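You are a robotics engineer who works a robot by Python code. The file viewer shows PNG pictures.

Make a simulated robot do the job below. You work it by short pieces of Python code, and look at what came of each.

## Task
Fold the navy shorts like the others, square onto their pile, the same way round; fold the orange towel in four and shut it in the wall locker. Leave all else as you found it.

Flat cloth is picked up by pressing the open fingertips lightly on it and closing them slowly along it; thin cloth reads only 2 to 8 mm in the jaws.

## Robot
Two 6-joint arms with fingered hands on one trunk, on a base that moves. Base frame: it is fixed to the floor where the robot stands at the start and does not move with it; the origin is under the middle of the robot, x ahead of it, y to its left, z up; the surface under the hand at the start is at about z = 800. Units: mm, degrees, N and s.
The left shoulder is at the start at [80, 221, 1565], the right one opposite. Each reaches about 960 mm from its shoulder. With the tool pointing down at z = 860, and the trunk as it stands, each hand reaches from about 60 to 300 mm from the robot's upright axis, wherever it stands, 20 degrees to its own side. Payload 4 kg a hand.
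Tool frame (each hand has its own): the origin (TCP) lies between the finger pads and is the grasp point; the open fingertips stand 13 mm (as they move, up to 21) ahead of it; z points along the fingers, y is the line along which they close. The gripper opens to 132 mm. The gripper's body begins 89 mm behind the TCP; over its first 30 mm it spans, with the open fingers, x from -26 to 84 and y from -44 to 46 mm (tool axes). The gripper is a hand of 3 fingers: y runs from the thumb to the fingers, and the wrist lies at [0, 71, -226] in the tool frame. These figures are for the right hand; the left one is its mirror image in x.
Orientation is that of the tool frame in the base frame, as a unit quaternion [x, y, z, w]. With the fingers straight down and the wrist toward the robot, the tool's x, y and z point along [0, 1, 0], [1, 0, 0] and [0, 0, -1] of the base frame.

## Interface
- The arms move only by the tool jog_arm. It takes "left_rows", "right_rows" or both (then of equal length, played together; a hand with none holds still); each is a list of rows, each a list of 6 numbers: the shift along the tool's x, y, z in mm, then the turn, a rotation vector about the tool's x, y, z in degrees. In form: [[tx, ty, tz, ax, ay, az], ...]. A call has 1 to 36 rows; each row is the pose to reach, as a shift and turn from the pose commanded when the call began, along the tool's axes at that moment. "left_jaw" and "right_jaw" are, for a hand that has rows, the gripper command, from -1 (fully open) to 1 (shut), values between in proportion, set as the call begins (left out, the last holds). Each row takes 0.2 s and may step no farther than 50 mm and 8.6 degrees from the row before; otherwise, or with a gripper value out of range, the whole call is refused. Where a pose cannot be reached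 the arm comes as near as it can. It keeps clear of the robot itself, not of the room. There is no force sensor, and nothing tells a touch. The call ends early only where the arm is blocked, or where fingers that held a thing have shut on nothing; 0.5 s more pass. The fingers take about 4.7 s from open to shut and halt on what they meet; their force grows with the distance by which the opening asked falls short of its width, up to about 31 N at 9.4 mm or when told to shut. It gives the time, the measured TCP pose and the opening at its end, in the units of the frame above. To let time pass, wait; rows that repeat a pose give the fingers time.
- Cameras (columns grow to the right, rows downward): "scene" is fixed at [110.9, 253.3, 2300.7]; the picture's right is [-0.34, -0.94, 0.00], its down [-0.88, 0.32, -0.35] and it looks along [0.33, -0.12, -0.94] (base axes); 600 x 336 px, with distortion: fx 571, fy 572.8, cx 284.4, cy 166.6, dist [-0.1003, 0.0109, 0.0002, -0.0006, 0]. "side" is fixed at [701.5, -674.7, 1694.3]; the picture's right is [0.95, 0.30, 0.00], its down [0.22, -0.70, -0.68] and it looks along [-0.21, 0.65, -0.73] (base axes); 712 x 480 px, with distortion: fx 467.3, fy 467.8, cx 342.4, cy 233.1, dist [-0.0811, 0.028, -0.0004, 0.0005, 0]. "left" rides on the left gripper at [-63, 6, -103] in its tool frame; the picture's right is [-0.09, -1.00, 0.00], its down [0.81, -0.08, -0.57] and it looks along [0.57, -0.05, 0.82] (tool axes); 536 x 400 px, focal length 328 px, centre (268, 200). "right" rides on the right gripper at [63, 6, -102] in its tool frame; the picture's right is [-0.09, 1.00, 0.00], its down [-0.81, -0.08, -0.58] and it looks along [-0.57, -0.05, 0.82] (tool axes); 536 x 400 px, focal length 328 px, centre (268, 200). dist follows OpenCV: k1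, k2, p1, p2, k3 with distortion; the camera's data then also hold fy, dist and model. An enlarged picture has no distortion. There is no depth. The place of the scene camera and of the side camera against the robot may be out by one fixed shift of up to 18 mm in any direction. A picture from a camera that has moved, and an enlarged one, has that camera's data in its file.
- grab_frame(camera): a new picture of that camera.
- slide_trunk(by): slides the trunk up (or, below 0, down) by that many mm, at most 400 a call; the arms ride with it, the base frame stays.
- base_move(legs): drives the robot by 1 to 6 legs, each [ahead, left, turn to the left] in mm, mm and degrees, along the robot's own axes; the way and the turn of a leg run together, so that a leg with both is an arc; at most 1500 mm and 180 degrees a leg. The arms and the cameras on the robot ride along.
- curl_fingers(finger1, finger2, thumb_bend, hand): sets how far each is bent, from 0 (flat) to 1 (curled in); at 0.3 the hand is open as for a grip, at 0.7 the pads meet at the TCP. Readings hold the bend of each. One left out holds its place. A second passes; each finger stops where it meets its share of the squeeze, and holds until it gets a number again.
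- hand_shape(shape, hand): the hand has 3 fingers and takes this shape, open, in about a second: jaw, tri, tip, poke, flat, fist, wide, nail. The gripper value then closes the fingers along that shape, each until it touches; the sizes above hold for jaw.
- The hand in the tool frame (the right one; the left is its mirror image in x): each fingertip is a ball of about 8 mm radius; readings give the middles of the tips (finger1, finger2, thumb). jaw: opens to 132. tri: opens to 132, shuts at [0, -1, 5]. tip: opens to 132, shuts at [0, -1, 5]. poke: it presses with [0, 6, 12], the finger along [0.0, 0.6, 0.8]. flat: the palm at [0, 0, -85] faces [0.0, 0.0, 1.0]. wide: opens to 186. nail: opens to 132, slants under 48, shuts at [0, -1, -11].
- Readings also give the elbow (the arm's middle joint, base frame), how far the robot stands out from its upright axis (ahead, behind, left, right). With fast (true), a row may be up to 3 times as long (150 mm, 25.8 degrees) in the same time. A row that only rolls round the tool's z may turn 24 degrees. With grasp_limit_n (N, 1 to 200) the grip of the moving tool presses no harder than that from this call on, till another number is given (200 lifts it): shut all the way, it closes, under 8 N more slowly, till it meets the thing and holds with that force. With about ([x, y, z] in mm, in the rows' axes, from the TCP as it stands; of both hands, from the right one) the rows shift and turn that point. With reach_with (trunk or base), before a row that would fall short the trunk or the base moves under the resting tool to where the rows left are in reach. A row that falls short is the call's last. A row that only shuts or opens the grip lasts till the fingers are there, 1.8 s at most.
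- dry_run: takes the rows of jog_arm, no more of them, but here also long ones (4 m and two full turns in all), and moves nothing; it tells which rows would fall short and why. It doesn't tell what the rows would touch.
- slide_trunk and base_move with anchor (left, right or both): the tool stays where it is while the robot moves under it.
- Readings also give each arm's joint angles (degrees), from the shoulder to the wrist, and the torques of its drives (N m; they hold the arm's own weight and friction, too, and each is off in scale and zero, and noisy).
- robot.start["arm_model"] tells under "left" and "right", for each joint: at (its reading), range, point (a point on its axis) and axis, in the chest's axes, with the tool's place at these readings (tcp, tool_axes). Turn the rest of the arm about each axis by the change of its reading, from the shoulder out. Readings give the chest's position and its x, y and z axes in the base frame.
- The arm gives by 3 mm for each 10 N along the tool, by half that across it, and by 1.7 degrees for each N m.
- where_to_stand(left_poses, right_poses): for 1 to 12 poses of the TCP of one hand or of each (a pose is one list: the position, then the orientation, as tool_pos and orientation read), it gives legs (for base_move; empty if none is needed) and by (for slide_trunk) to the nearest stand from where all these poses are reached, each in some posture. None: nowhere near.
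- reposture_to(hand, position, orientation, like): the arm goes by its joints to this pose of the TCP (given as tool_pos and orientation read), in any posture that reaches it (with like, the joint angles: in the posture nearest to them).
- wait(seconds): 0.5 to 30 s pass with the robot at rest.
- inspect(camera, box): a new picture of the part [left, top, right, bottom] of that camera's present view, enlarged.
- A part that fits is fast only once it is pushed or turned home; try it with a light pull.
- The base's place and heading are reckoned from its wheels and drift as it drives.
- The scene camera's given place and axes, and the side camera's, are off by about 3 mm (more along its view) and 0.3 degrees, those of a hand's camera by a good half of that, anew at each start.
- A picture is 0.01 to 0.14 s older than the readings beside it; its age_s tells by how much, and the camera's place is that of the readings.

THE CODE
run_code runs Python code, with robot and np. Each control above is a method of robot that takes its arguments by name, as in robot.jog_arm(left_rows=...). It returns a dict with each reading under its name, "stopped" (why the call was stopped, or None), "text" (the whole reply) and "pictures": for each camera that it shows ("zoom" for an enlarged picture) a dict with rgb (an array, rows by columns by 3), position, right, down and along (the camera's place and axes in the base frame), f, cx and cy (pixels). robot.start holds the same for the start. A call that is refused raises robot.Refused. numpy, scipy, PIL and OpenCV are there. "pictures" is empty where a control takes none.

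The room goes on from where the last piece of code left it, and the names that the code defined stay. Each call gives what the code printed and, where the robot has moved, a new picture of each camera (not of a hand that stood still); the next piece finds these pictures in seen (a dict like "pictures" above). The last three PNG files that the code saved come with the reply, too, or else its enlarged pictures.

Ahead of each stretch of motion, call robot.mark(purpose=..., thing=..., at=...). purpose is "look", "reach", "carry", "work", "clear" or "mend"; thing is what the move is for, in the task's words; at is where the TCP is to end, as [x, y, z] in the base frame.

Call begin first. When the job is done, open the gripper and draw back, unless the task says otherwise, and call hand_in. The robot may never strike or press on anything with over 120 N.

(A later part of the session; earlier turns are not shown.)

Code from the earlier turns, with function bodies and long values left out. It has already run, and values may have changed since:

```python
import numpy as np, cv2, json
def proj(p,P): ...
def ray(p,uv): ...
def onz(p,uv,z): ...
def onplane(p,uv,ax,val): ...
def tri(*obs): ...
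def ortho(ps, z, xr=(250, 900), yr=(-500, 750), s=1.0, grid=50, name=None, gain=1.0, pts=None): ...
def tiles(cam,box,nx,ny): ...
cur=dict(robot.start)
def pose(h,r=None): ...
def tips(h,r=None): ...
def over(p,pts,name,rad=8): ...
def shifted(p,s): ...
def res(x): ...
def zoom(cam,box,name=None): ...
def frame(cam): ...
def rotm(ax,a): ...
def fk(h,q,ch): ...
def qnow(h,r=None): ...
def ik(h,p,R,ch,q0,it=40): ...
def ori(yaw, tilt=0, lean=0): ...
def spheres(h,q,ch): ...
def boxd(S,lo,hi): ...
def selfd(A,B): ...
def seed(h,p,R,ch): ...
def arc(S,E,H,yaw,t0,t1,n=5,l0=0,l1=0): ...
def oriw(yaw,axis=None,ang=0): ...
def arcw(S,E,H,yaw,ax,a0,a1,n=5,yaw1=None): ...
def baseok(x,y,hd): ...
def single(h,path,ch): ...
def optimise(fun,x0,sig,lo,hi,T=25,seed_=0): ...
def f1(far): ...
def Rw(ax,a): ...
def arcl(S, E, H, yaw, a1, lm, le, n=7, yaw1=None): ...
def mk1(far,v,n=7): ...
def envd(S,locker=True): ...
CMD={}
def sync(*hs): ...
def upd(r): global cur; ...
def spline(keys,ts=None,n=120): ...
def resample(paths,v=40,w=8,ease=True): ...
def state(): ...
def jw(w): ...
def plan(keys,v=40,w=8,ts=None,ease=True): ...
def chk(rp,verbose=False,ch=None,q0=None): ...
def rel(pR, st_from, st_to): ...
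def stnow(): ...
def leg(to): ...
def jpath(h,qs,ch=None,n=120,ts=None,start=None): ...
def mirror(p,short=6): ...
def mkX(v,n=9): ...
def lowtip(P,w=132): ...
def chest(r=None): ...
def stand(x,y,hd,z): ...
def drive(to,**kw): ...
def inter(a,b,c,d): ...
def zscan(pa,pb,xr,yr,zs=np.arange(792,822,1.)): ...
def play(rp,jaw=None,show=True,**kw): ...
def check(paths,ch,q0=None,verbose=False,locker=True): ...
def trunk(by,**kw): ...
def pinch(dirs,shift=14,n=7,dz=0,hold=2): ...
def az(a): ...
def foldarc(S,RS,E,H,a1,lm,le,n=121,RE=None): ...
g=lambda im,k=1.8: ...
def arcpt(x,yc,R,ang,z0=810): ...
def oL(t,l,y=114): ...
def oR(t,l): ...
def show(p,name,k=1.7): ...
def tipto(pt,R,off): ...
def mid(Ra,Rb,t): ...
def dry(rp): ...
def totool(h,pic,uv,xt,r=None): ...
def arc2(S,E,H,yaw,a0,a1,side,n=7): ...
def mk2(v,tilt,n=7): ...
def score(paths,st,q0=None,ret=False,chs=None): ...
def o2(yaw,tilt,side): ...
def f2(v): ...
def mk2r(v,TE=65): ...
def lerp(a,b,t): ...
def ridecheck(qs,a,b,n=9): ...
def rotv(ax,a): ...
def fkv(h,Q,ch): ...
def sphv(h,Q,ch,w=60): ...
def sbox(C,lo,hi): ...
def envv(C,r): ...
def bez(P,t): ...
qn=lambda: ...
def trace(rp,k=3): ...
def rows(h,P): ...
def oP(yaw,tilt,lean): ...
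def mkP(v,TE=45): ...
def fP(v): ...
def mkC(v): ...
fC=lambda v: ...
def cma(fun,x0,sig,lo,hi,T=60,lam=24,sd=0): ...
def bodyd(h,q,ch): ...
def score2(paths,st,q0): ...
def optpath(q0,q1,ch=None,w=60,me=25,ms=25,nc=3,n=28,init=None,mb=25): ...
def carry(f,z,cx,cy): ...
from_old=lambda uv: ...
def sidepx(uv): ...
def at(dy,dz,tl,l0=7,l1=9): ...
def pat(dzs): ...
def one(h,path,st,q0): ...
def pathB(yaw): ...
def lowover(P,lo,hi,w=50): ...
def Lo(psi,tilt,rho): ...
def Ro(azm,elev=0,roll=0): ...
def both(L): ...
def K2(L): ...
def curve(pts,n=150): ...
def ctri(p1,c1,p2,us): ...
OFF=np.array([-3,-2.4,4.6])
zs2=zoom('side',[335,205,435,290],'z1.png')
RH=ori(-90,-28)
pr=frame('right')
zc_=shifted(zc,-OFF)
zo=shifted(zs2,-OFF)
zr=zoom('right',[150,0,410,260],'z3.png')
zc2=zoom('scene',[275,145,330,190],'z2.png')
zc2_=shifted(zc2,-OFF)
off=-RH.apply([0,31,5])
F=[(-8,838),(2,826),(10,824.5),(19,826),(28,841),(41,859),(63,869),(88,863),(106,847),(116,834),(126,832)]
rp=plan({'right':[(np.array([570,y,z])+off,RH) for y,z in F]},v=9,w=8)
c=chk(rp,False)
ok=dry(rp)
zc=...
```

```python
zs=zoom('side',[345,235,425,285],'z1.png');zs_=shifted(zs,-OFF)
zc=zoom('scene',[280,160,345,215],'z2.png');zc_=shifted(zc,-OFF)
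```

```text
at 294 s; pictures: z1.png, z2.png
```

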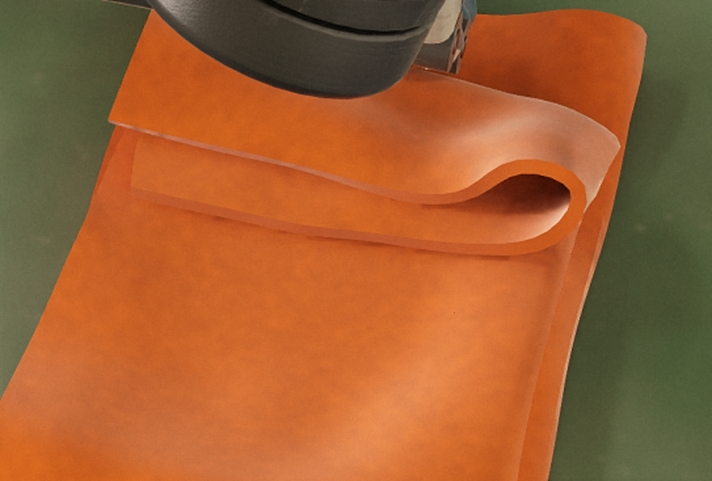

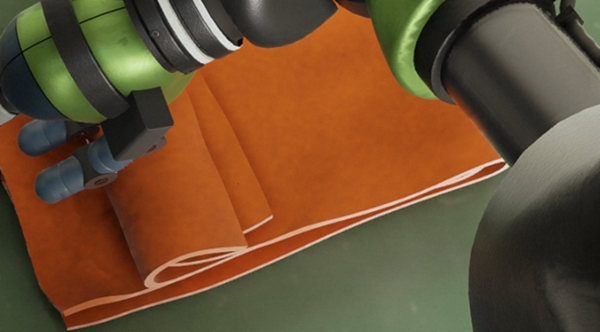

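```python
print('D',tri((zs_,(132,187)),(zc_,(272,216))),'A',tri((zs_,(109,121)),(zc_,(247,246))))
for b in ctri(zs_,[(132,187),(200,203),(280,219),(350,230),(420,240),(480,245),(540,240)],zc_,[(258,183),(243,150),(228,118),(212,88)]):print(b)
for u in [(132,192),(280,224),(420,245),(500,250),(575,215),(525,165),(430,198)]:print(u,[onz(zs_,u,z).round().tolist() for z in (826,840)])
print('fold',onz(shifted(seen['side'],-OFF),(342,293),812).round(),onz(shifted(seen['side'],-OFF),(402,304),812).round())
```

```text
D (array([515.1,  39.2, 828.3]), [0.5, 0.5]) A (array([503.9,  55.3, 834.4]), [0.8, 0.8])
(array([532.4,  39.8, 827.4]), [0.1, 0.1])
(array([549.2,  40.7, 827.3]), [0.1, 0.1])
(array([565.7,  41.8, 827.6]), [0.1, 0.1])
(array([581.7,  43.7, 827.4]), [0.1, 0.1])
(132, 192) [[515.0, 39.0, 826.0], [518.0, 28.0, 840.0]]
(280, 224) [[556.0, 40.0, 826.0], [559.0, 29.0, 840.0]]
(420, 245) [[594.0, 45.0, 826.0], [596.0, 33.0, 840.0]]
(500, 250) [[615.0, 50.0, 826.0], [617.0, 38.0, 840.0]]
(575, 215) [[632.0, 68.0, 826.0], [633.0, 56.0, 840.0]]
(525, 165) [[615.0, 81.0, 826.0], [617.0, 69.0, 840.0]]
(430, 198) [[593.0, 62.0, 826.0], [595.0, 50.0, 840.0]]
fold [512. -72. 812.] [651. -60. 812.]
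at 294 s; pictures: none, as the robot has not moved
```

```python
F=[(120,850),(95,868),(52,866),(28,846),(28,829),(38,828),(54,829)]
rp=plan({'right':[(np.array([570,y,z])+off,RH) for y,z in F]},v=11,w=8)
c=chk(rp,False);ok=dry(rp)
print([(p-off).round()[1:].tolist() for p,R in rp['right']])
if c and c['err']<1 and c['ed'][0]>25 and c['sd']>40 and ok:
    robot.mark(purpose='mend',thing='orange towel',at=[570,79,848])
    r=play(rp);print(tips('right').round())
    zs=zoom('side',[335,215,435,315],'z1.png');zc=zoom('scene',[250,135,360,220],'z2.png')
```

```text
rows 17 {'err': 0.3, 'jm': 28, 'elbow': 67, 'sd': 261, 'ed': (105, 'table')}
dry ok
[[125.0, 837.0], [121.0, 847.0], [115.0, 856.0], [107.0, 864.0], [97.0, 868.0], [87.0, 868.0], [76.0, 868.0], [65.0, 867.0], [54.0, 866.0], [44.0, 863.0], [35.0, 857.0], [28.0, 848.0], [28.0, 837.0], [30.0, 828.0], [41.0, 828.0], [50.0, 829.0], [54.0, 829.0]]
left [ 556.3  514.4 1000.1] err [ 0.4  0.8 -0.5] 0.0 w 35.8 q [ 22. -22. 119.  -2. -83.   8.] tipz [1009.8 1009.6  968.9] tq [ 0.21  3.14  7.49  0.05  0.73 -0.03]
right [570.9  79.  847.4] err [ 0.9 -0.  -0.6] 0.2 w 45.7 q [  0.   2.  67.  69. -82.  70.] tipz [820.7 820.3 850.3] tq [ 0.33  9.09  5.49  0.8  -0.2  -0.28]
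[[583.  54. 829.]
 [559.  54. 828.]
 [571. 109. 858.]]
at 298 s; pictures: scene, right, side, z1.png, z2.png
```

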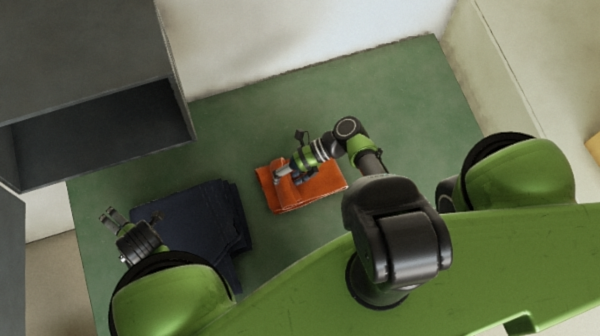

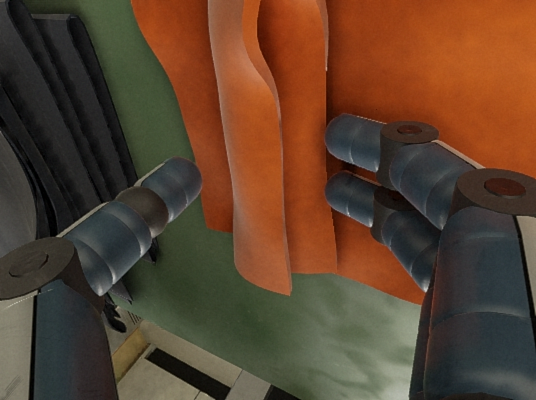

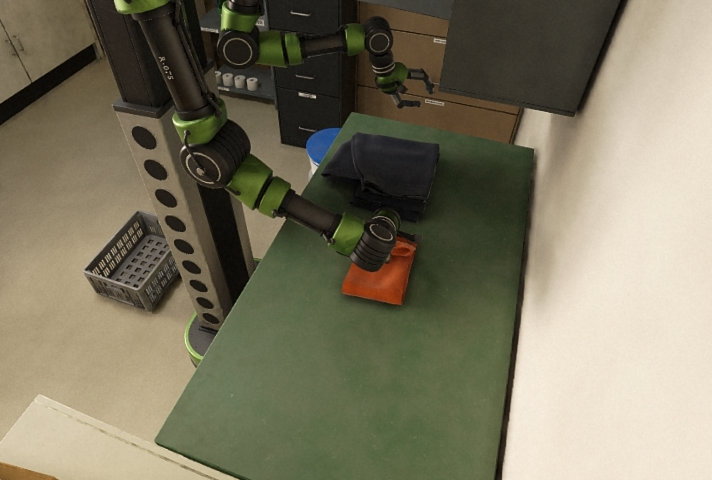

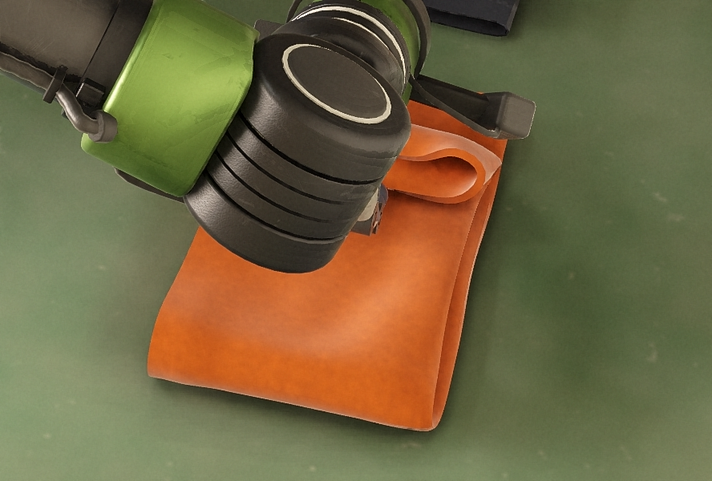

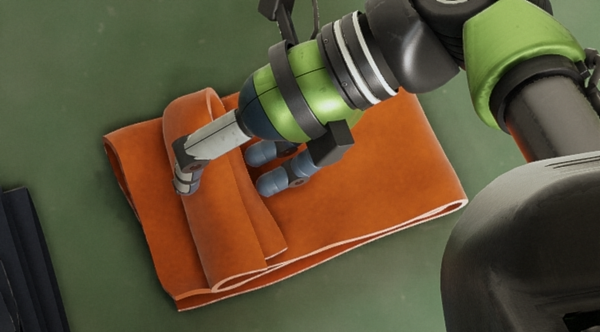

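```python
F=[(76,832),(98,841)]
rp=plan({'right':[(np.array([570,y,z])+off,RH) for y,z in F]},v=9,w=8)
c=chk(rp,False);ok=dry(rp)
if c and c['err']<1 and c['ed'][0]>25 and c['sd']>40 and ok:
    robot.mark(purpose='mend',thing='orange towel',at=[570,123,860])
    r=play(rp);print(tips('right').round())
    zs=zoom('side',[335,205,435,315],'z1.png');zc=zoom('scene',[245,135,355,220],'z2.png')
```

```text
rows 7 {'err': 0.1, 'jm': 28, 'elbow': 67, 'sd': 264, 'ed': (106, 'table')}
dry ok
left [ 556.3  514.5 1000.1] err [ 0.4  0.9 -0.5] 0.0 w 35.8 q [ 22. -22. 119.  -2. -83.   8.] tipz [1009.8 1009.6  968.9] tq [-0.04  3.18  7.89 -0.01  0.64  0.03]
right [570.9 123.2 859. ] err [ 0.9  0.2 -1. ] 0.2 w 45.7 q [ -7.   2.  70.  71. -77.  75.] tipz [832.3 831.9 861.9] tq [ 0.43  9.69  5.72  0.78 -0.25 -0.23]
[[583.  98. 840.]
 [559.  98. 840.]
 [571. 153. 870.]]
at 300 s; pictures: scene, right, side, z1.png, z2.png
```

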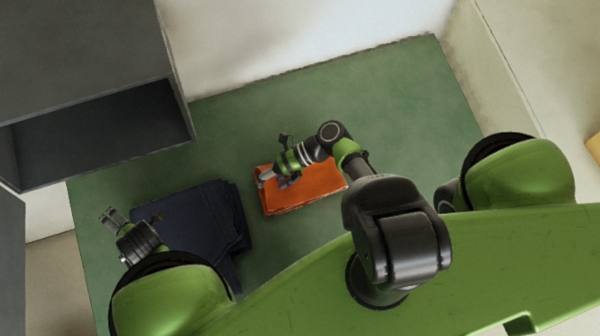

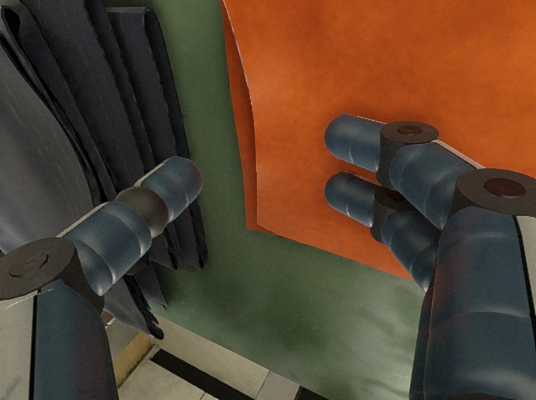

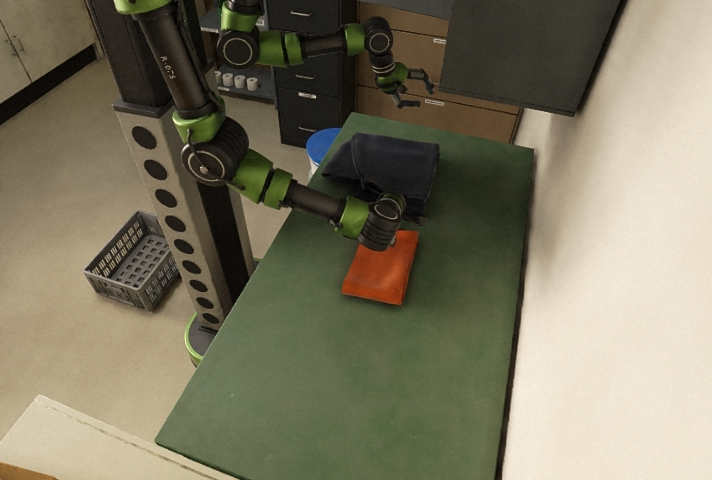

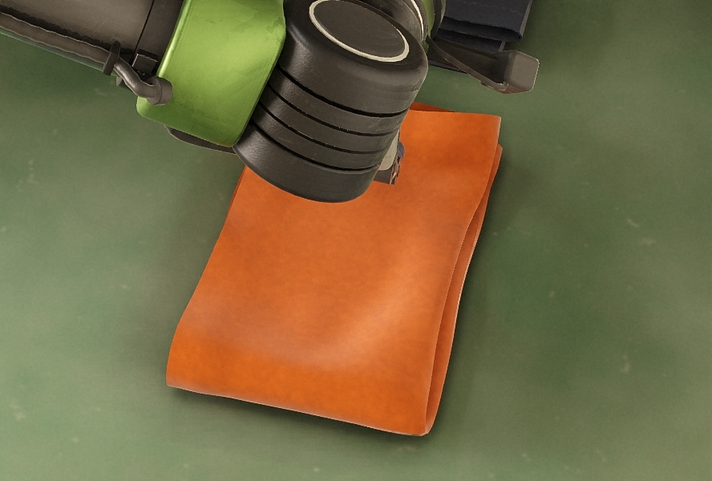

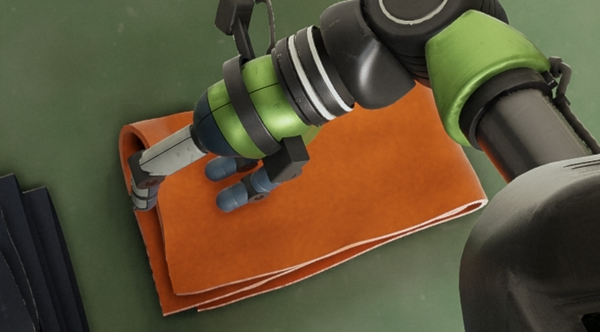

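```python
zc_=shifted(zc,-OFF);zs_=shifted(zs,-OFF)
ortho([zc_],818,(470,690),(-110,200),s=3,grid=20,name='o.png')
for n,u,z in [('A',(165,315),815),('D',(176,295),824),('C',(197,309),805),('far left',(122,128),825),('fold near',(486,202),815)]:print(n,onz(zc_,u,z).round())
ze=zoom('side',[200,170,340,360],'z1.png');ze_=shifted(ze,-OFF)
```

```text
A [505. 164. 815.]
D [514. 153. 824.]
C [504. 141. 805.]
far left [641. 149. 825.]
fold near [507. -74. 815.]
at 300 s; pictures: o.png, z1.png
```

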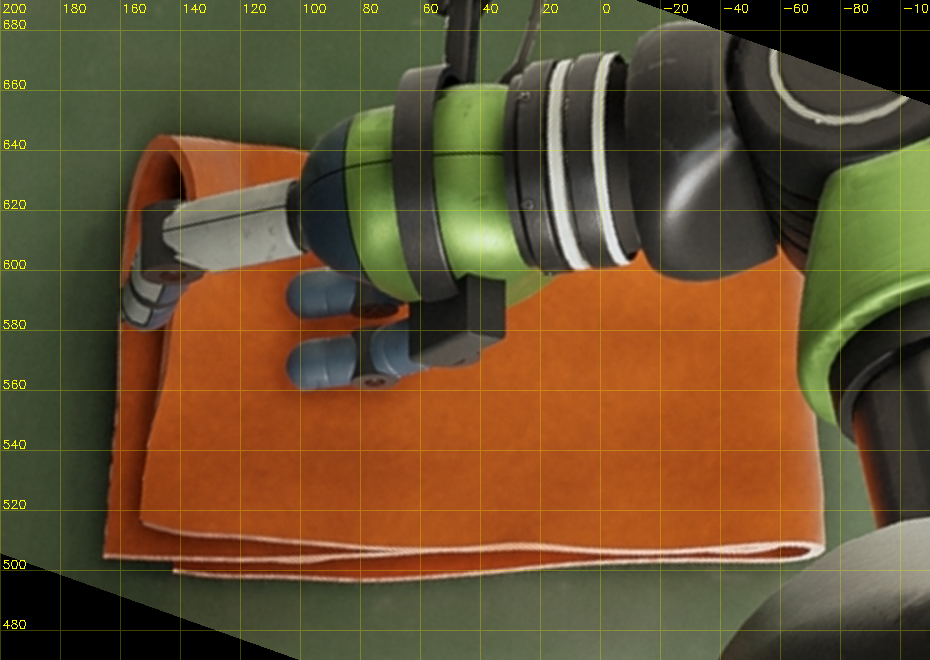

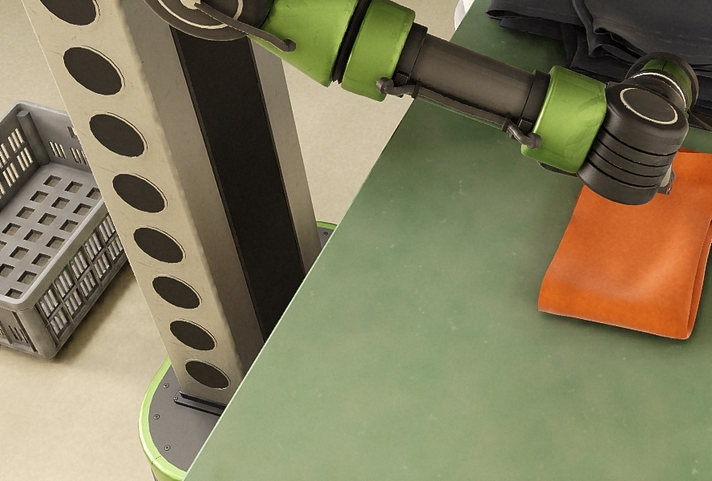

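```python
for u in [(410,106),(350,203),(300,286),(245,378),(190,471)]:print(onz(ze_,u,801).round(1))
for st in [(-125,100,0,1545),(-125,130,0,1545),(-125,100,0,1480)]:
    c_=stand(*st);print(st)
    for P,R in [((262,20,806),ori(0,75)),((262,20,806),ori(-15,75)),((200,20,800),ori(0,75)),((262,20,806),ori(0,90)),((290,30,930),ori(0,80))]:
        q,er=ik('left',np.array(P,float),R,c_,[-40,0,60,0,-40,40]);S=spheres('left',q,c_);print('  ',P,q.round(),round(er),round(envd(S)[0]),envd(S)[1])
for st in [(60,240,0,1545),(100,240,0,1545),(20,240,0,1545)]:
    c_=stand(*st);print(st)
    for P,R in [((560,460,1320),ori(0,95)),((790,460,1315),ori(0,95)),((700,460,1215),ori(0,80)),((600,460,1230),ori(0,80))]:
        q,er=ik('left',np.array(P,float),R,c_,[0,0,100,0,-80,0]);pp,RR,pts,axs=fk('left',q,c_);print('  ',P,q.round(),round(er),'elbow',pts[2].round(),'wrist',pts[4].round())
```

```text
[287.1 148.9 801. ]
[281.8   1.  801. ]
[ 279.1 -108.7  801. ]
[ 276.9 -215.7  801. ]
[ 275.3 -311.   801. ]
(-125, 100, 0, 1545)
   (262, 20, 806) [-70.   5.  48. -46. -49. 100.] 0 91 table
   (262, 20, 806) [-65.  -3.  57. -45. -39.  83.] 0 87 table
   (200, 20, 800) [-82.   3.  48. -44. -55. 109.] 0 150 table
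   (262, 20, 806) [-75.  23.  15. -81. -47. 144.] 22 85 table
   (290, 30, 930) [-67.  -7.  82. -41. -63.  82.] 0 138 table
(-125, 130, 0, 1545)
   (262, 20, 806) [-72.  10.  40. -47. -49. 103.] 0 91 table
   (262, 20, 806) [-68.   1.  52. -46. -40.  85.] 0 87 table
   (200, 20, 800) [-82.   9.  41. -45. -54. 111.] 0 150 table
   (262, 20, 806) [-76.  33.  15. -87. -46. 154.] 135 127 table
   (290, 30, 930) [-69.  -3.  77. -42. -65.  84.] 0 138 table
(-125, 100, 0, 1480)
   (262, 20, 806) [-70.  -4.  70. -39. -60.  88.] 0 91 table
   (262, 20, 806) [-65. -10.  77. -36. -49.  70.] 0 87 table
   (200, 20, 800) [-82.  -5.  71. -39. -66.  98.] 0 150 table
   (262, 20, 806) [-75.   2.  53. -61. -58. 111.] 0 90 table
   (290, 30, 930) [-67. -10.  95. -38. -72.  74.] 0 138 table
(60, 240, 0, 1545)
   (560, 460, 1320) [  1. -21. 147.   1. -75.  -1.] 42 elbow [  41.  455. 1180.] wrist [ 341.  460. 1349.]
   (790, 460, 1315) [  0.  13. 114.   0. -73.  -0.] 0 elbow [ 265.  458. 1187.] wrist [ 559.  460. 1366.]
   (700, 460, 1215) [  1.   1. 123.   0. -83.  -0.] 0 elbow [ 183.  457. 1168.] wrist [ 490.  460. 1324.]
   (600, 460, 1230) [  1. -14. 139.   0. -86.  -1.] 0 elbow [  91.  456. 1170.] wrist [ 390.  460. 1339.]
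(100, 240, 0, 1545)
   (560, 460, 1320) [  1. -31. 147.   1. -71.  -1.] 96 elbow [  22.  453. 1202.] wrist [ 345.  460. 1318.]
   (790, 460, 1315) [  0.   8. 122.   0. -75.  -0.] 0 elbow [ 272.  457. 1177.] wrist [ 559.  460. 1366.]
   (700, 460, 1215) [  1.  -5. 129.   0. -84.  -1.] 0 elbow [ 184.  457. 1166.] wrist [ 490.  460. 1324.]
   (600, 460, 1230) [  1. -21. 145.   1. -84.  -1.] 0 elbow [  86.  455. 1178.] wrist [ 390.  460. 1339.]
(20, 240, 0, 1545)
   (560, 460, 1320) [  1. -14. 146.   1. -77.  -1.] 0 elbow [  50.  456. 1170.] wrist [ 329.  460. 1371.]
   (790, 460, 1315) [  0.  19. 107.   0. -70.  -0.] 0 elbow [ 258.  458. 1200.] wrist [ 559.  460. 1366.]
   (700, 460, 1215) [  0.   6. 116.   0. -82.  -0.] 0 elbow [ 180.  457. 1174.] wrist [ 490.  460. 1324.]
   (600, 460, 1230) [  1.  -7. 134.   0. -86.  -1.] 0 elbow [  93.  456. 1166.] wrist [ 390.  460. 1339.]
at 300 s; pictures: none, as the robot has not moved
```

```python
RP=ori(-90,0)
rp=plan({'right':[((574,90,858),ori(-90,-16)),((576,50,846),ori(-90,-2)),((576,45,834),RP),((576,45,825.3),RP)]},v=13,w=6)
c=chk(rp,False);ok=dry(rp)
ridecheck({'left':qnow('left')},stnow(),[-128,105,0,stnow()[3]])
if c and c['err']<1 and c['ed'][0]>25 and c['sd']>40 and ok:
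    robot.mark(purpose='reach',thing='orange towel',at=[576,45,825.3])
    r=play(rp,jaw={'right':jw(80)});print(tips('right').round())
    zs=zoom('side',[325,205,445,315],'z1.png');zc=zoom('scene',[245,130,365,220],'z2.png')
```

```text
rows 9 {'err': 0.2, 'jm': 28, 'elbow': 72, 'sd': 260, 'ed': (97, 'table')}
dry ok
[(112, 'locker', 208), (136, 'locker', 219), (163, 'locker', 232), (191, 'locker', 247), (209, 'door', 264), (218, 'door', 283), (220, 'table', 304), (222, 'table', 326), (227, 'table', 349)]
left [ 555.9  514.8 1000.1] err [ 0.   1.2 -0.5] 0.0 w 35.8 q [ 22. -22. 119.  -2. -83.   8.] tipz [1009.8 1009.6  968.9] tq [ 0.19  2.74  7.34  0.06  0.54 -0.03]
right [577.2  45.6 826.9] err [1.2 0.6 1.6] 0.3 w 79.7 q [-10.   2.  75.  41. -73.  89.] tipz [813.6 813.9 815.2] tq [ 1.07  8.26  4.45 -0.13  0.25 -0.34]
[[589.  -1. 822.]
 [565.  -1. 822.]
 [578.  95. 823.]]
at 302 s; pictures: scene, right, side, z1.png, z2.png
```

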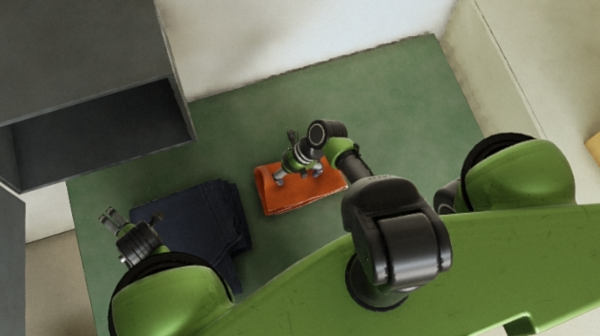

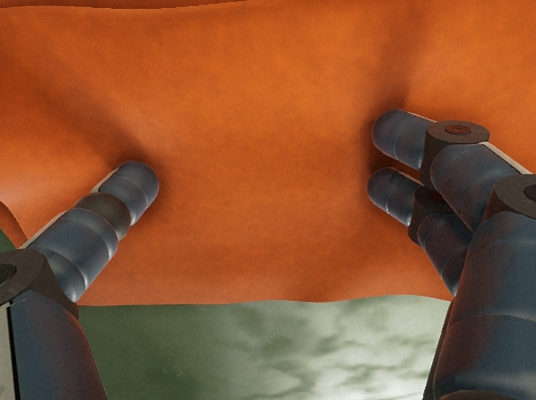

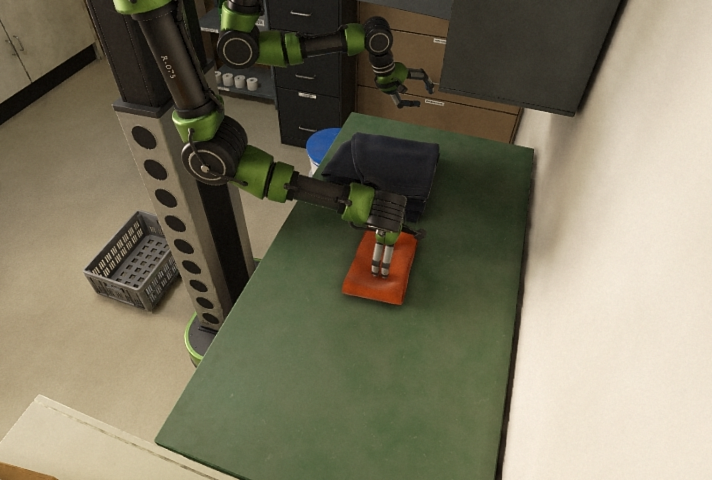

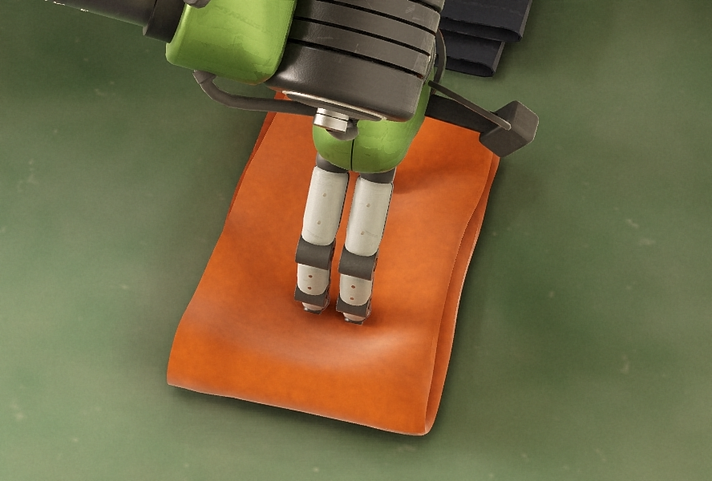

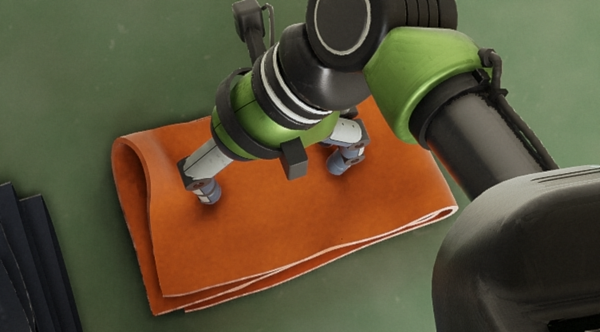

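```python
b=cur['robot x, y, heading']
robot.mark(purpose='carry',thing='orange towel',at=[321,22,826])
r=drive([b[0]-256,b[1]-24,b[2]]);print(r['stopped'])
zs=zoom('side',[190,190,340,310],'z1.png');zc=zoom('scene',[255,205,395,320],'z2.png')
```

```text
[-256.1, -23.1, 0.0] -> [-129.6, 104.7, 0.2] [-127.4, 107.2, 1544.7]
left [298.  489.7 999.9] err [0. 0. 0.] 0.0 w 35.8 q [ 22. -22. 119.  -2. -83.   8.] tipz [1009.7 1009.4  968.6] tq [-0.55  2.83  6.68  0.    0.69 -0.02]
right [318.3  20.5 826.4] err [0. 0. 0.] 0.0 w 59.9 q [-10.   2.  75.  41. -73.  89.] tipz [813.2 812.8 814.3] tq [ 0.8   8.37  4.83  0.14  0.38 -0.42]
None
at 309 s; pictures: scene, right, left, side, z1.png, z2.png
```

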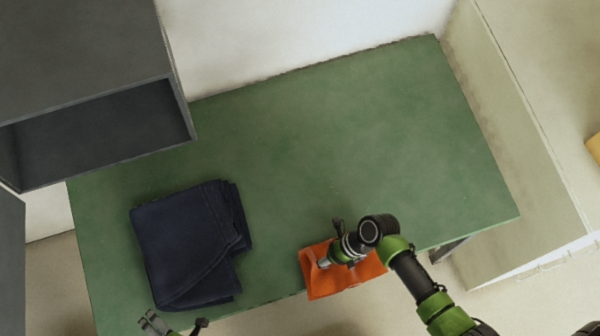

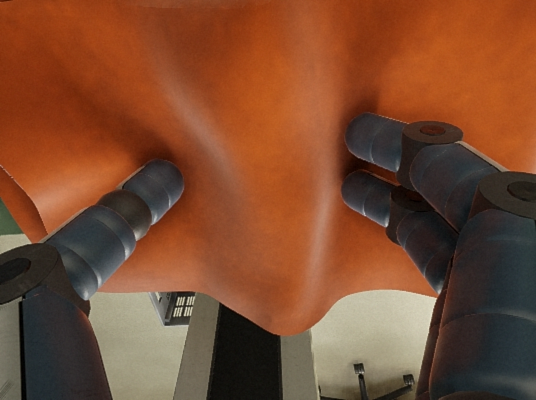

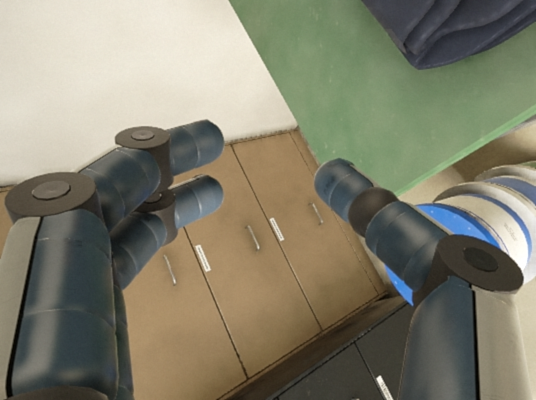

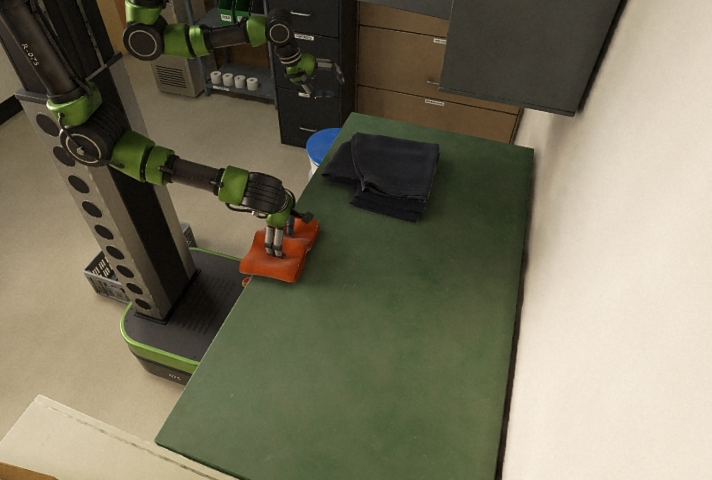

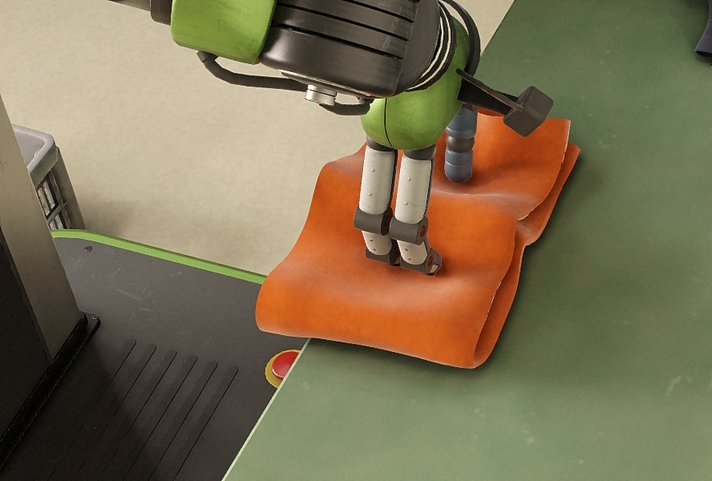

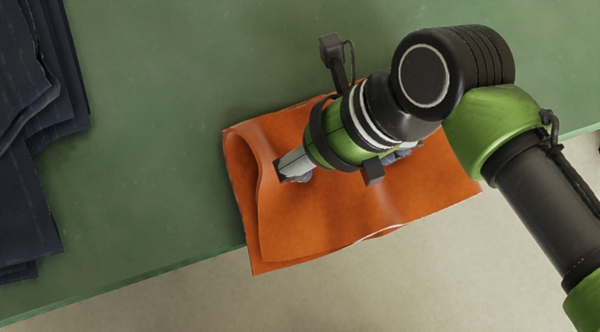

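```python
p,R=CMD['right']
hold=[(p+[0,0,-0.8],R)]*4
sv=dict(CMD)
RGp=ori(10,65)
K={'right':[((316,20,862),ori(-80,4)),((285,18,892),ori(-45,25)),((225,12,880),ori(-8,52)),((196,6,825),RGp)]}
rp2=plan(K,v=24,w=8)
rp={'right':hold+rp2['right']}
c=chk(rp,True);ok=dry(rp)
for p_,R_ in rp2['right']:print((p_+R_.apply([0,48,5])).round(),(p_+R_.apply([0,-49,4])).round(),(p_+R_.apply([0,-75,-55])).round())
```

```text
0 l [ 298.  490. 1000.] [ 22. -22. 119.  -2. -83.   8.] 0.0 229 table | 0 r [318.  20. 826.] [-10.   2.  74.  42. -73.  89.] 0.0 98 table | self 261
1 l [ 298.  490. 1000.] [ 22. -22. 119.  -2. -83.   8.] 0.0 229 table | 1 r [318.  20. 826.] [-10.   2.  74.  42. -73.  89.] 0.0 98 table | self 261
2 l [ 298.  490. 1000.] [ 22. -22. 119.  -2. -83.   8.] 0.0 229 table | 2 r [318.  20. 826.] [-10.   2.  74.  42. -73.  89.] 0.0 98 table | self 261
3 l [ 298.  490. 1000.] [ 22. -22. 119.  -2. -83.   8.] 0.0 229 table | 3 r [318.  20. 826.] [-10.   2.  74.  42. -73.  89.] 0.0 98 table | self 261
4 l [ 298.  490. 1000.] [ 22. -22. 119.  -2. -83.   8.] 0.0 229 table | 4 r [318.  20. 838.] [-10.   1.  77.  40. -76.  89.] 0.0 110 table | self 260
5 l [ 298.  490. 1000.] [ 22. -22. 119.  -2. -83.   8.] 0.0 229 table | 5 r [316.  20. 859.] [-11.   1.  81.  37. -82.  88.] 0.0 131 table | self 259
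6 l [ 298.  490. 1000.] [ 22. -22. 119.  -2. -83.   8.] 0.0 229 table | 6 r [313.  20. 870.] [-14.   1.  84.  33. -87.  86.] 0.0 141 table | self 257
7 l [ 298.  490. 1000.] [ 22. -22. 119.  -2. -83.   8.] 0.0 229 table | 7 r [308.  19. 878.] [-16.   1.  86.  29. -90.  83.] 0.0 148 table | self 255
8 l [ 298.  490. 1000.] [ 22. -22. 119.  -2. -83.   8.] 0.0 229 table | 8 r [301.  19. 885.] [-19.  -1.  89.  25. -93.  80.] 0.0 153 table | self 253
9 l [ 298.  490. 1000.] [ 22. -22. 119.  -2. -83.   8.] 0.0 229 table | 9 r [294.  19. 890.] [-22.  -2.  92.  20. -94.  77.] 0.0 155 table | self 252
10 l [ 298.  490. 1000.] [ 22. -22. 119.  -2. -83.   8.] 0.0 229 table | 10 r [287.  18. 892.] [-25.  -4.  94.  16. -95.  73.] 0.0 155 table | self 253
11 l [ 298.  490. 1000.] [ 22. -22. 119.  -2. -83.   8.] 0.0 229 table | 11 r [280.  18. 892.] [-28.  -7.  96.  11. -94.  69.] 0.0 154 table | self 256
12 l [ 298.  490. 1000.] [ 22. -22. 119.  -2. -83.   8.] 0.0 229 table | 12 r [271.  17. 891.] [-31. -10.  98.   7. -91.  66.] 0.0 154 table | self 252
13 l [ 298.  490. 1000.] [ 22. -22. 119.  -2. -83.   8.] 0.0 229 table | 13 r [260.  16. 889.] [-35. -13. 100.   3. -88.  62.] 0.0 155 table | self 240
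14 l [ 298.  490. 1000.] [ 22. -22. 119.  -2. -83.   8.] 0.0 229 table | 14 r [249.  15. 887.] [-38. -17. 102.  -1. -83.  60.] 0.0 158 table | self 229
15 l [ 298.  490. 1000.] [ 22. -22. 119.  -2. -83.   8.] 0.0 229 table | 15 r [237.  14. 884.] [-42. -21. 102.  -6. -77.  58.] 0.0 162 table | self 223
16 l [ 298.  490. 1000.] [ 22. -22. 119.  -2. -83.   8.] 0.0 229 table | 16 r [226.  12. 880.] [-45. -25. 102. -10. -71.  57.] 0.0 166 table | self 222
17 l [ 298.  490. 1000.] [ 22. -22. 119.  -2. -83.   8.] 0.0 229 table | 17 r [215.  10. 872.] [-48. -28. 101. -14. -63.  56.] 0.0 167 table | self 226
18 l [ 298.  490. 1000.] [ 22. -22. 119.  -2. -83.   8.] 0.0 229 table | 18 r [204.   8. 852.] [-51. -30.  96. -19. -53.  57.] 0.0 164 table | self 239
19 l [ 298.  490. 1000.] [ 22. -22. 119.  -2. -83.   8.] 0.0 229 table | 19 r [198.   7. 833.] [-51. -30.  90. -23. -45.  57.] 0.0 160 table | self 256
20 l [ 298.  490. 1000.] [ 22. -22. 119.  -2. -83.   8.] 0.0 229 table | 20 r [196.   6. 825.] [-51. -30.  88. -25. -41.  58.] 0.0 158 table | self 265
rows 21 {'err': 0.0, 'jm': 20, 'elbow': 74, 'sd': 222, 'ed': (98, 'table')}
dry ok
[320. -28. 834.] [316.  69. 834.] [315.  96. 892.]
[323. -28. 857.] [309.  68. 853.] [305.  97. 910.]
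[326. -27. 871.] [300.  66. 860.] [292.  98. 915.]
[326. -25. 883.] [290.  63. 865.] [275.  97. 918.]
[324. -23. 893.] [278.  59. 868.] [259.  95. 919.]
[322. -19. 901.] [268.  55. 870.] [242.  91. 917.]
[318. -16. 906.] [258.  50. 869.] [226.  85. 912.]
[314. -12. 910.] [249.  45. 865.] [210.  78. 905.]
[307.  -7. 913.] [239.  39. 861.] [194.  69. 897.]
[297.  -3. 914.] [228.  33. 857.] [178.  59. 888.]
[285.   0. 916.] [217.  27. 852.] [163.  48. 878.]
[272.   4. 916.] [207.  22. 846.] [149.  37. 867.]
[259.   7. 915.] [199.  16. 840.] [137.  26. 856.]
[246.   9. 909.] [191.  11. 829.] [128.  14. 840.]
[232.  10. 892.] [183.   7. 808.] [119.   3. 814.]
[223.  10. 874.] [180.   4. 787.] [116.  -5. 790.]
[220.  10. 866.] [179.   3. 779.] [116.  -8. 780.]
at 309 s; pictures: scene, side
```

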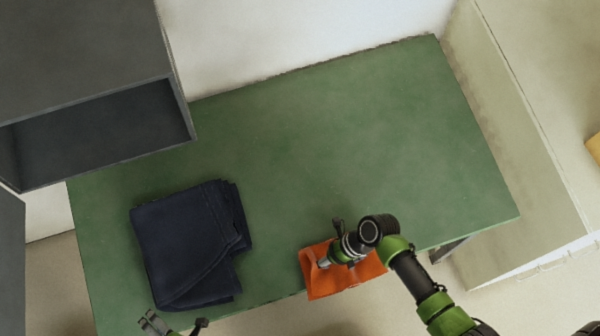

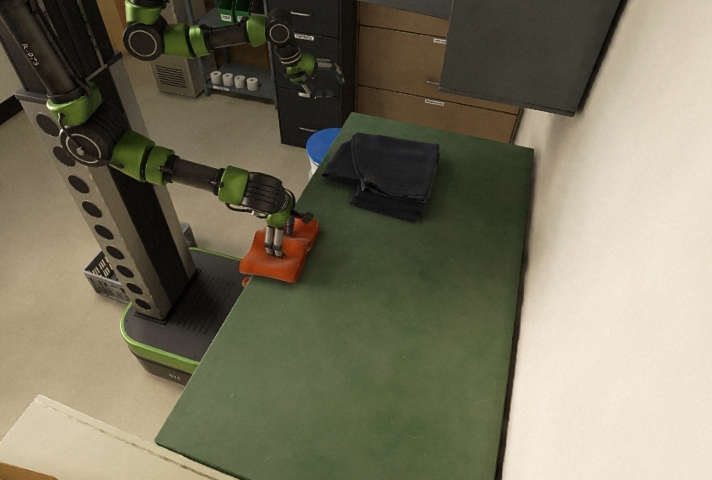

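```python
robot.mark(purpose='work',thing='orange towel',at=[318,20,826])
r=play({'right':hold},jaw={'right':jw(84)})
zs=zoom('side',[210,195,340,300],'z1.png');zc=zoom('scene',[275,215,405,315],'z2.png')
```

```text
left [ 297.6  489.3 1000.2] err [-0.4 -0.4  0.3] 0.0 w 35.8 q [ 22. -22. 119.  -2. -83.   8.] tipz [1010.  1009.7  968.9] tq [-0.1   2.45  7.36  0.01  0.59  0.05]
right [319.3  19.9 827.1] err [ 1.  -0.6  1.5] 0.2 w 71.5 q [-10.   2.  75.  41. -73.  89.] tipz [814.6 813.7 815.3] tq [ 0.57  8.71  4.53  0.32  0.02 -0.31]
at 311 s; pictures: scene, right, side, z1.png, z2.png
```

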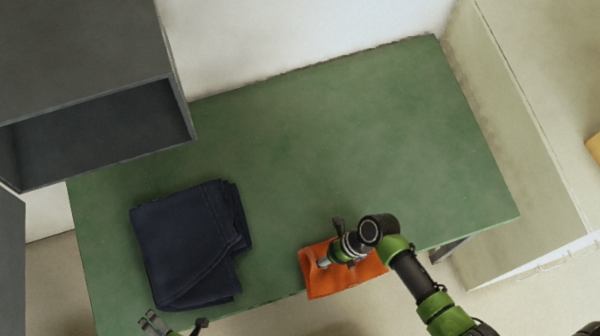

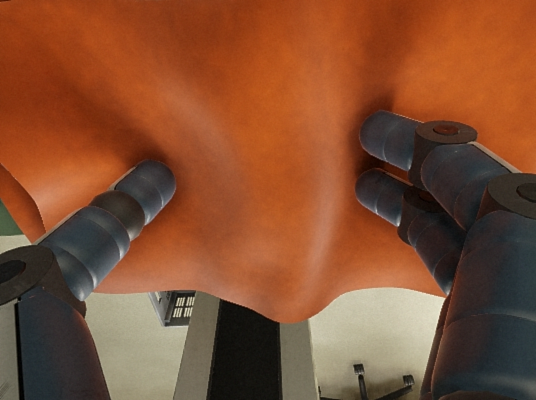

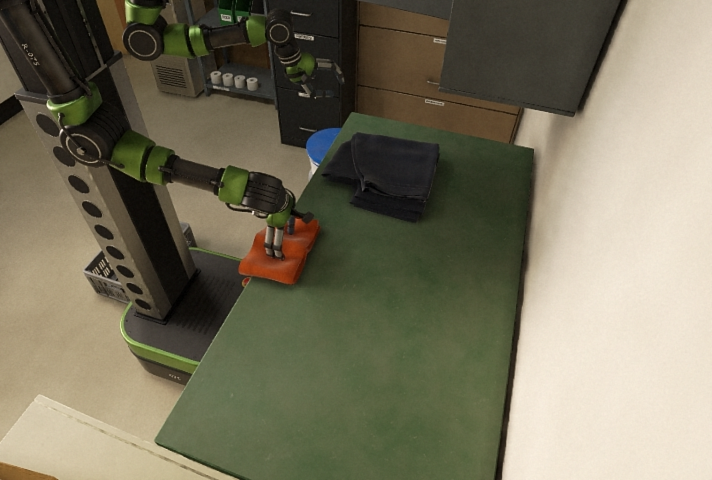

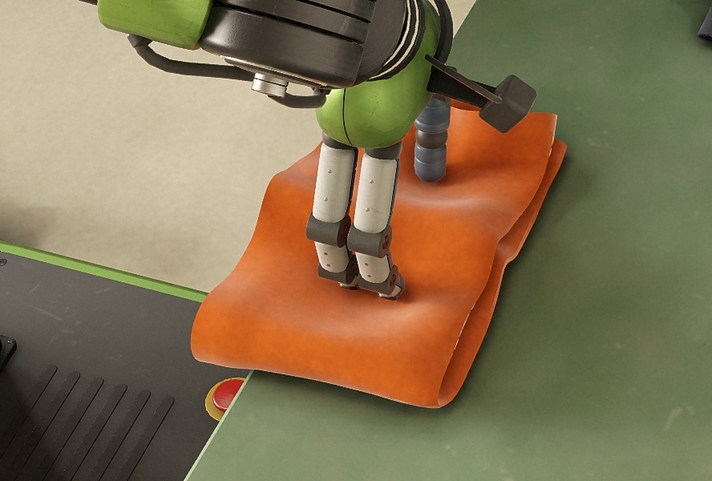

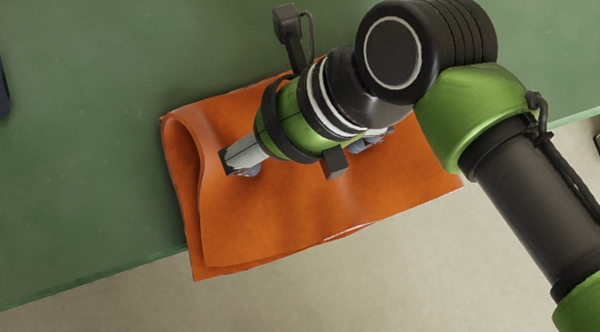

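```python
p,R=CMD['right']
ease=[(p+[0,0,dz],R) for dz in (0.8,1.4,2.0,3.0)]
sv=dict(CMD);CMD['right']=ease[-1];rp2=plan(K,v=24,w=8);CMD.update(sv)
rp={'right':ease+rp2['right']}
c=chk(rp);ok=dry(rp)
if c and c['err']<1 and c['ed'][0]>25 and c['sd']>40 and ok:
    robot.mark(purpose='reach',thing='orange towel',at=[196,6,825])
    r=play(rp)
    zs=zoom('side',[190,195,340,310],'z1.png');zc=zoom('scene',[275,215,415,325],'z2.png')
```

```text
rows 21 {'err': 0.0, 'jm': 20, 'elbow': 75, 'sd': 222, 'ed': (98, 'table')}
dry ok
left [ 297.2  489.2 1000.5] err [-0.8 -0.5  0.6] 0.0 w 35.8 q [ 22. -22. 119.  -2. -83.   8.] tipz [1010.3 1010.   969.2] tq [-0.27  2.8   6.93 -0.07  0.67  0.06]
right [195.2   5.9 825.2] err [-0.8 -0.1  0.2] 0.3 w 82.4 q [-52. -30.  87. -26. -41.  59.] tipz [859.4 860.4 769.4] tq [ 1.16 -1.14  5.16 -0.24  0.26 -0.3 ]
at 316 s; pictures: scene, right, side, z1.png, z2.png
```

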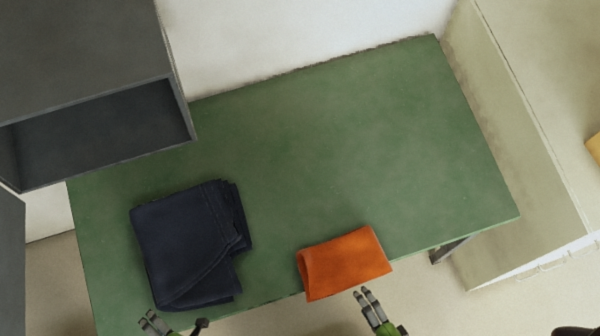

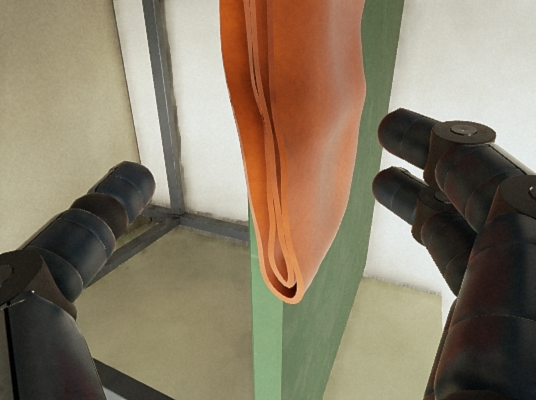

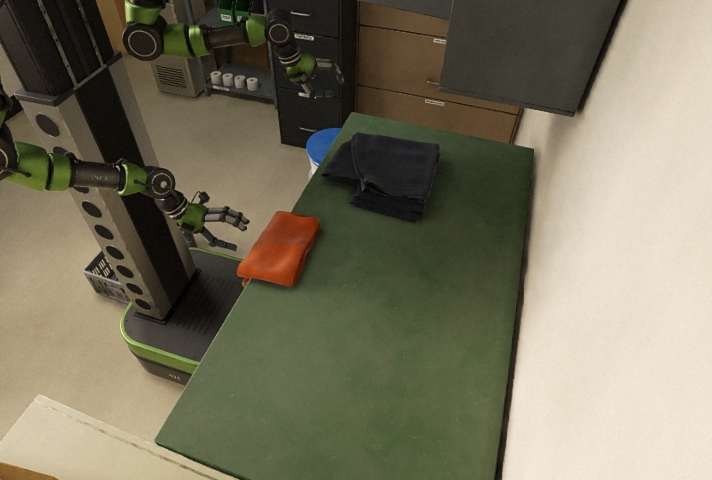

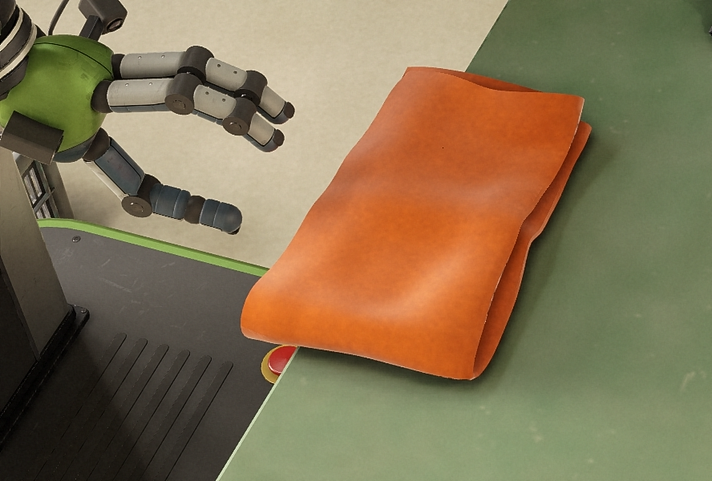

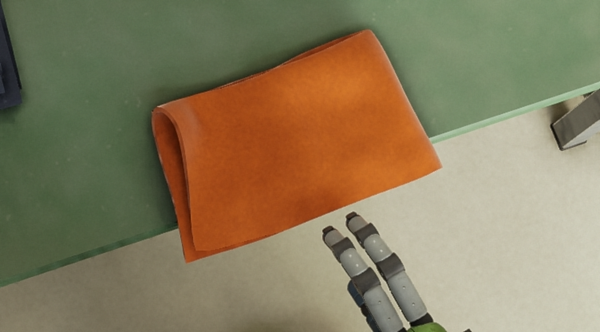

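```python
T=tips('right');print(T.round(1))
a=tri((zs,(281,112)),(zc,(330,235)));b=tri((zs,(272,139)),(zc,(354,220)))
print(a,a[0]-T[0],b,b[0]-T[1])
OFF=((a[0]-T[0])+(b[0]-T[1]))/2;print(OFF)
zs_,zc_=shifted(zs,-OFF),shifted(zc,-OFF);pr=frame('right')
ortho([zc_],818,(200,420),(-130,170),s=3,grid=20,name='o.png')
print('table edge',[onz(zs_,u,801).round(1) for u in [(466,70),(296,350),(222,474)]],[onz(pr,u,801).round(1) for u in [(283,310),(283,390)]])
print('fold tip',tri((zs_,(243,330)),(pr,(292,301)),(zc_,(441,167))))
for u in [(222,30),(233,110),(246,180),(258,255)]:print('bottom edge',u,onplane(pr,u,np.array([243,0,0.]),np.array([1,0,0.])).round(1))
for u in [(256,30),(266,110),(283,180),(297,255)]:print('top edge',u,onplane(pr,u,np.array([246,0,0.]),np.array([1,0,0.])).round(1))
zr=zoom('right',[190,0,390,320],'z3.png')
```

```text
[[217.5  21.4 867.4]
 [221.7  -1.4 868.4]
 [177.2   2.7 777.4]]
(array([223.7,  19.4, 872.5]), [0.6, 0.6]) [ 6.17604974 -1.96011111  5.08807977] (array([228.6,  -3.6, 873.7]), [0.2, 0.2]) [ 6.88502066 -2.24632176  5.29861087]
[ 6.5305352  -2.10321643  5.19334532]
table edge [array([277.7, 149.2, 801. ]), array([270.8, -94.7, 801. ]), array([ 268.9, -184.3,  801. ])] [array([ 267.9, -132.5,  801. ]), array([ 268.9, -228.9,  801. ])]
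fold tip (array([244. , -99.4, 816.4]), [1.8, 2.0, 0.3])
Traceback (most recent call last):
  File "code176", line 10, in <module>
    for u in [(222,30),(233,110),(246,180),(258,255)]:print('bottom edge',u,onplane(pr,u,np.array([243,0,0.]),np.array([1,0,0.])).round(1))
                                                                            ~~~~~~~^^^^^^^^^^^^^^^^^^^^^^^^^^^^^^^^^^^^^^^^^^^^^^
  File "code2", line 23, in onplane
    d=ray(p,uv); return p['position']+d*(val-p['position'][ax])/d[ax]
                                             ~~~~~~~~~~~~~^^^^
IndexError: arrays used as indices must be of integer (or boolean) type
at 316 s; pictures: o.png
```

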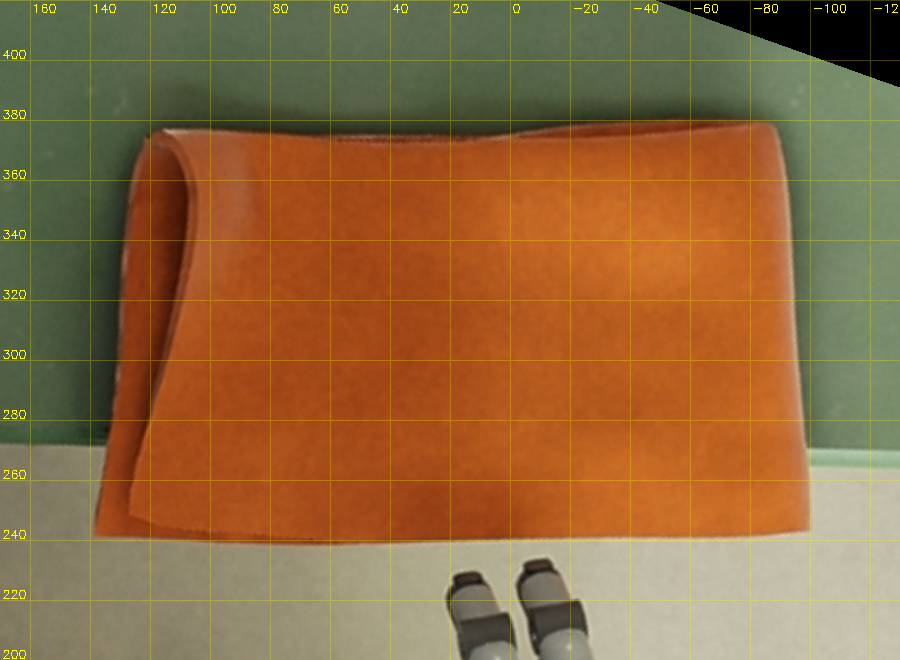

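```python
for u in [(222,30),(233,110),(246,180),(258,255)]:print('bottom edge',u,onplane(pr,u,0,240).round(1))
for u in [(256,30),(266,110),(283,180),(297,255)]:print('top edge',u,onplane(pr,u,0,243).round(1))
zr=zoom('right',[190,0,390,320],'z3.png')
```

```text
bottom edge (222, 30) [240.   56.7 781.5]
bottom edge (233, 110) [240.   20.8 784.7]
bottom edge (246, 180) [240.  -16.5 790.3]
bottom edge (258, 255) [240.  -64.8 796.1]
top edge (256, 30) [243.   56.4 797.5]
top edge (266, 110) [243.   21.4 801.8]
top edge (283, 180) [243.  -14.3 811. ]
top edge (297, 255) [243.  -59.7 820. ]
at 316 s; pictures: z3.png
```

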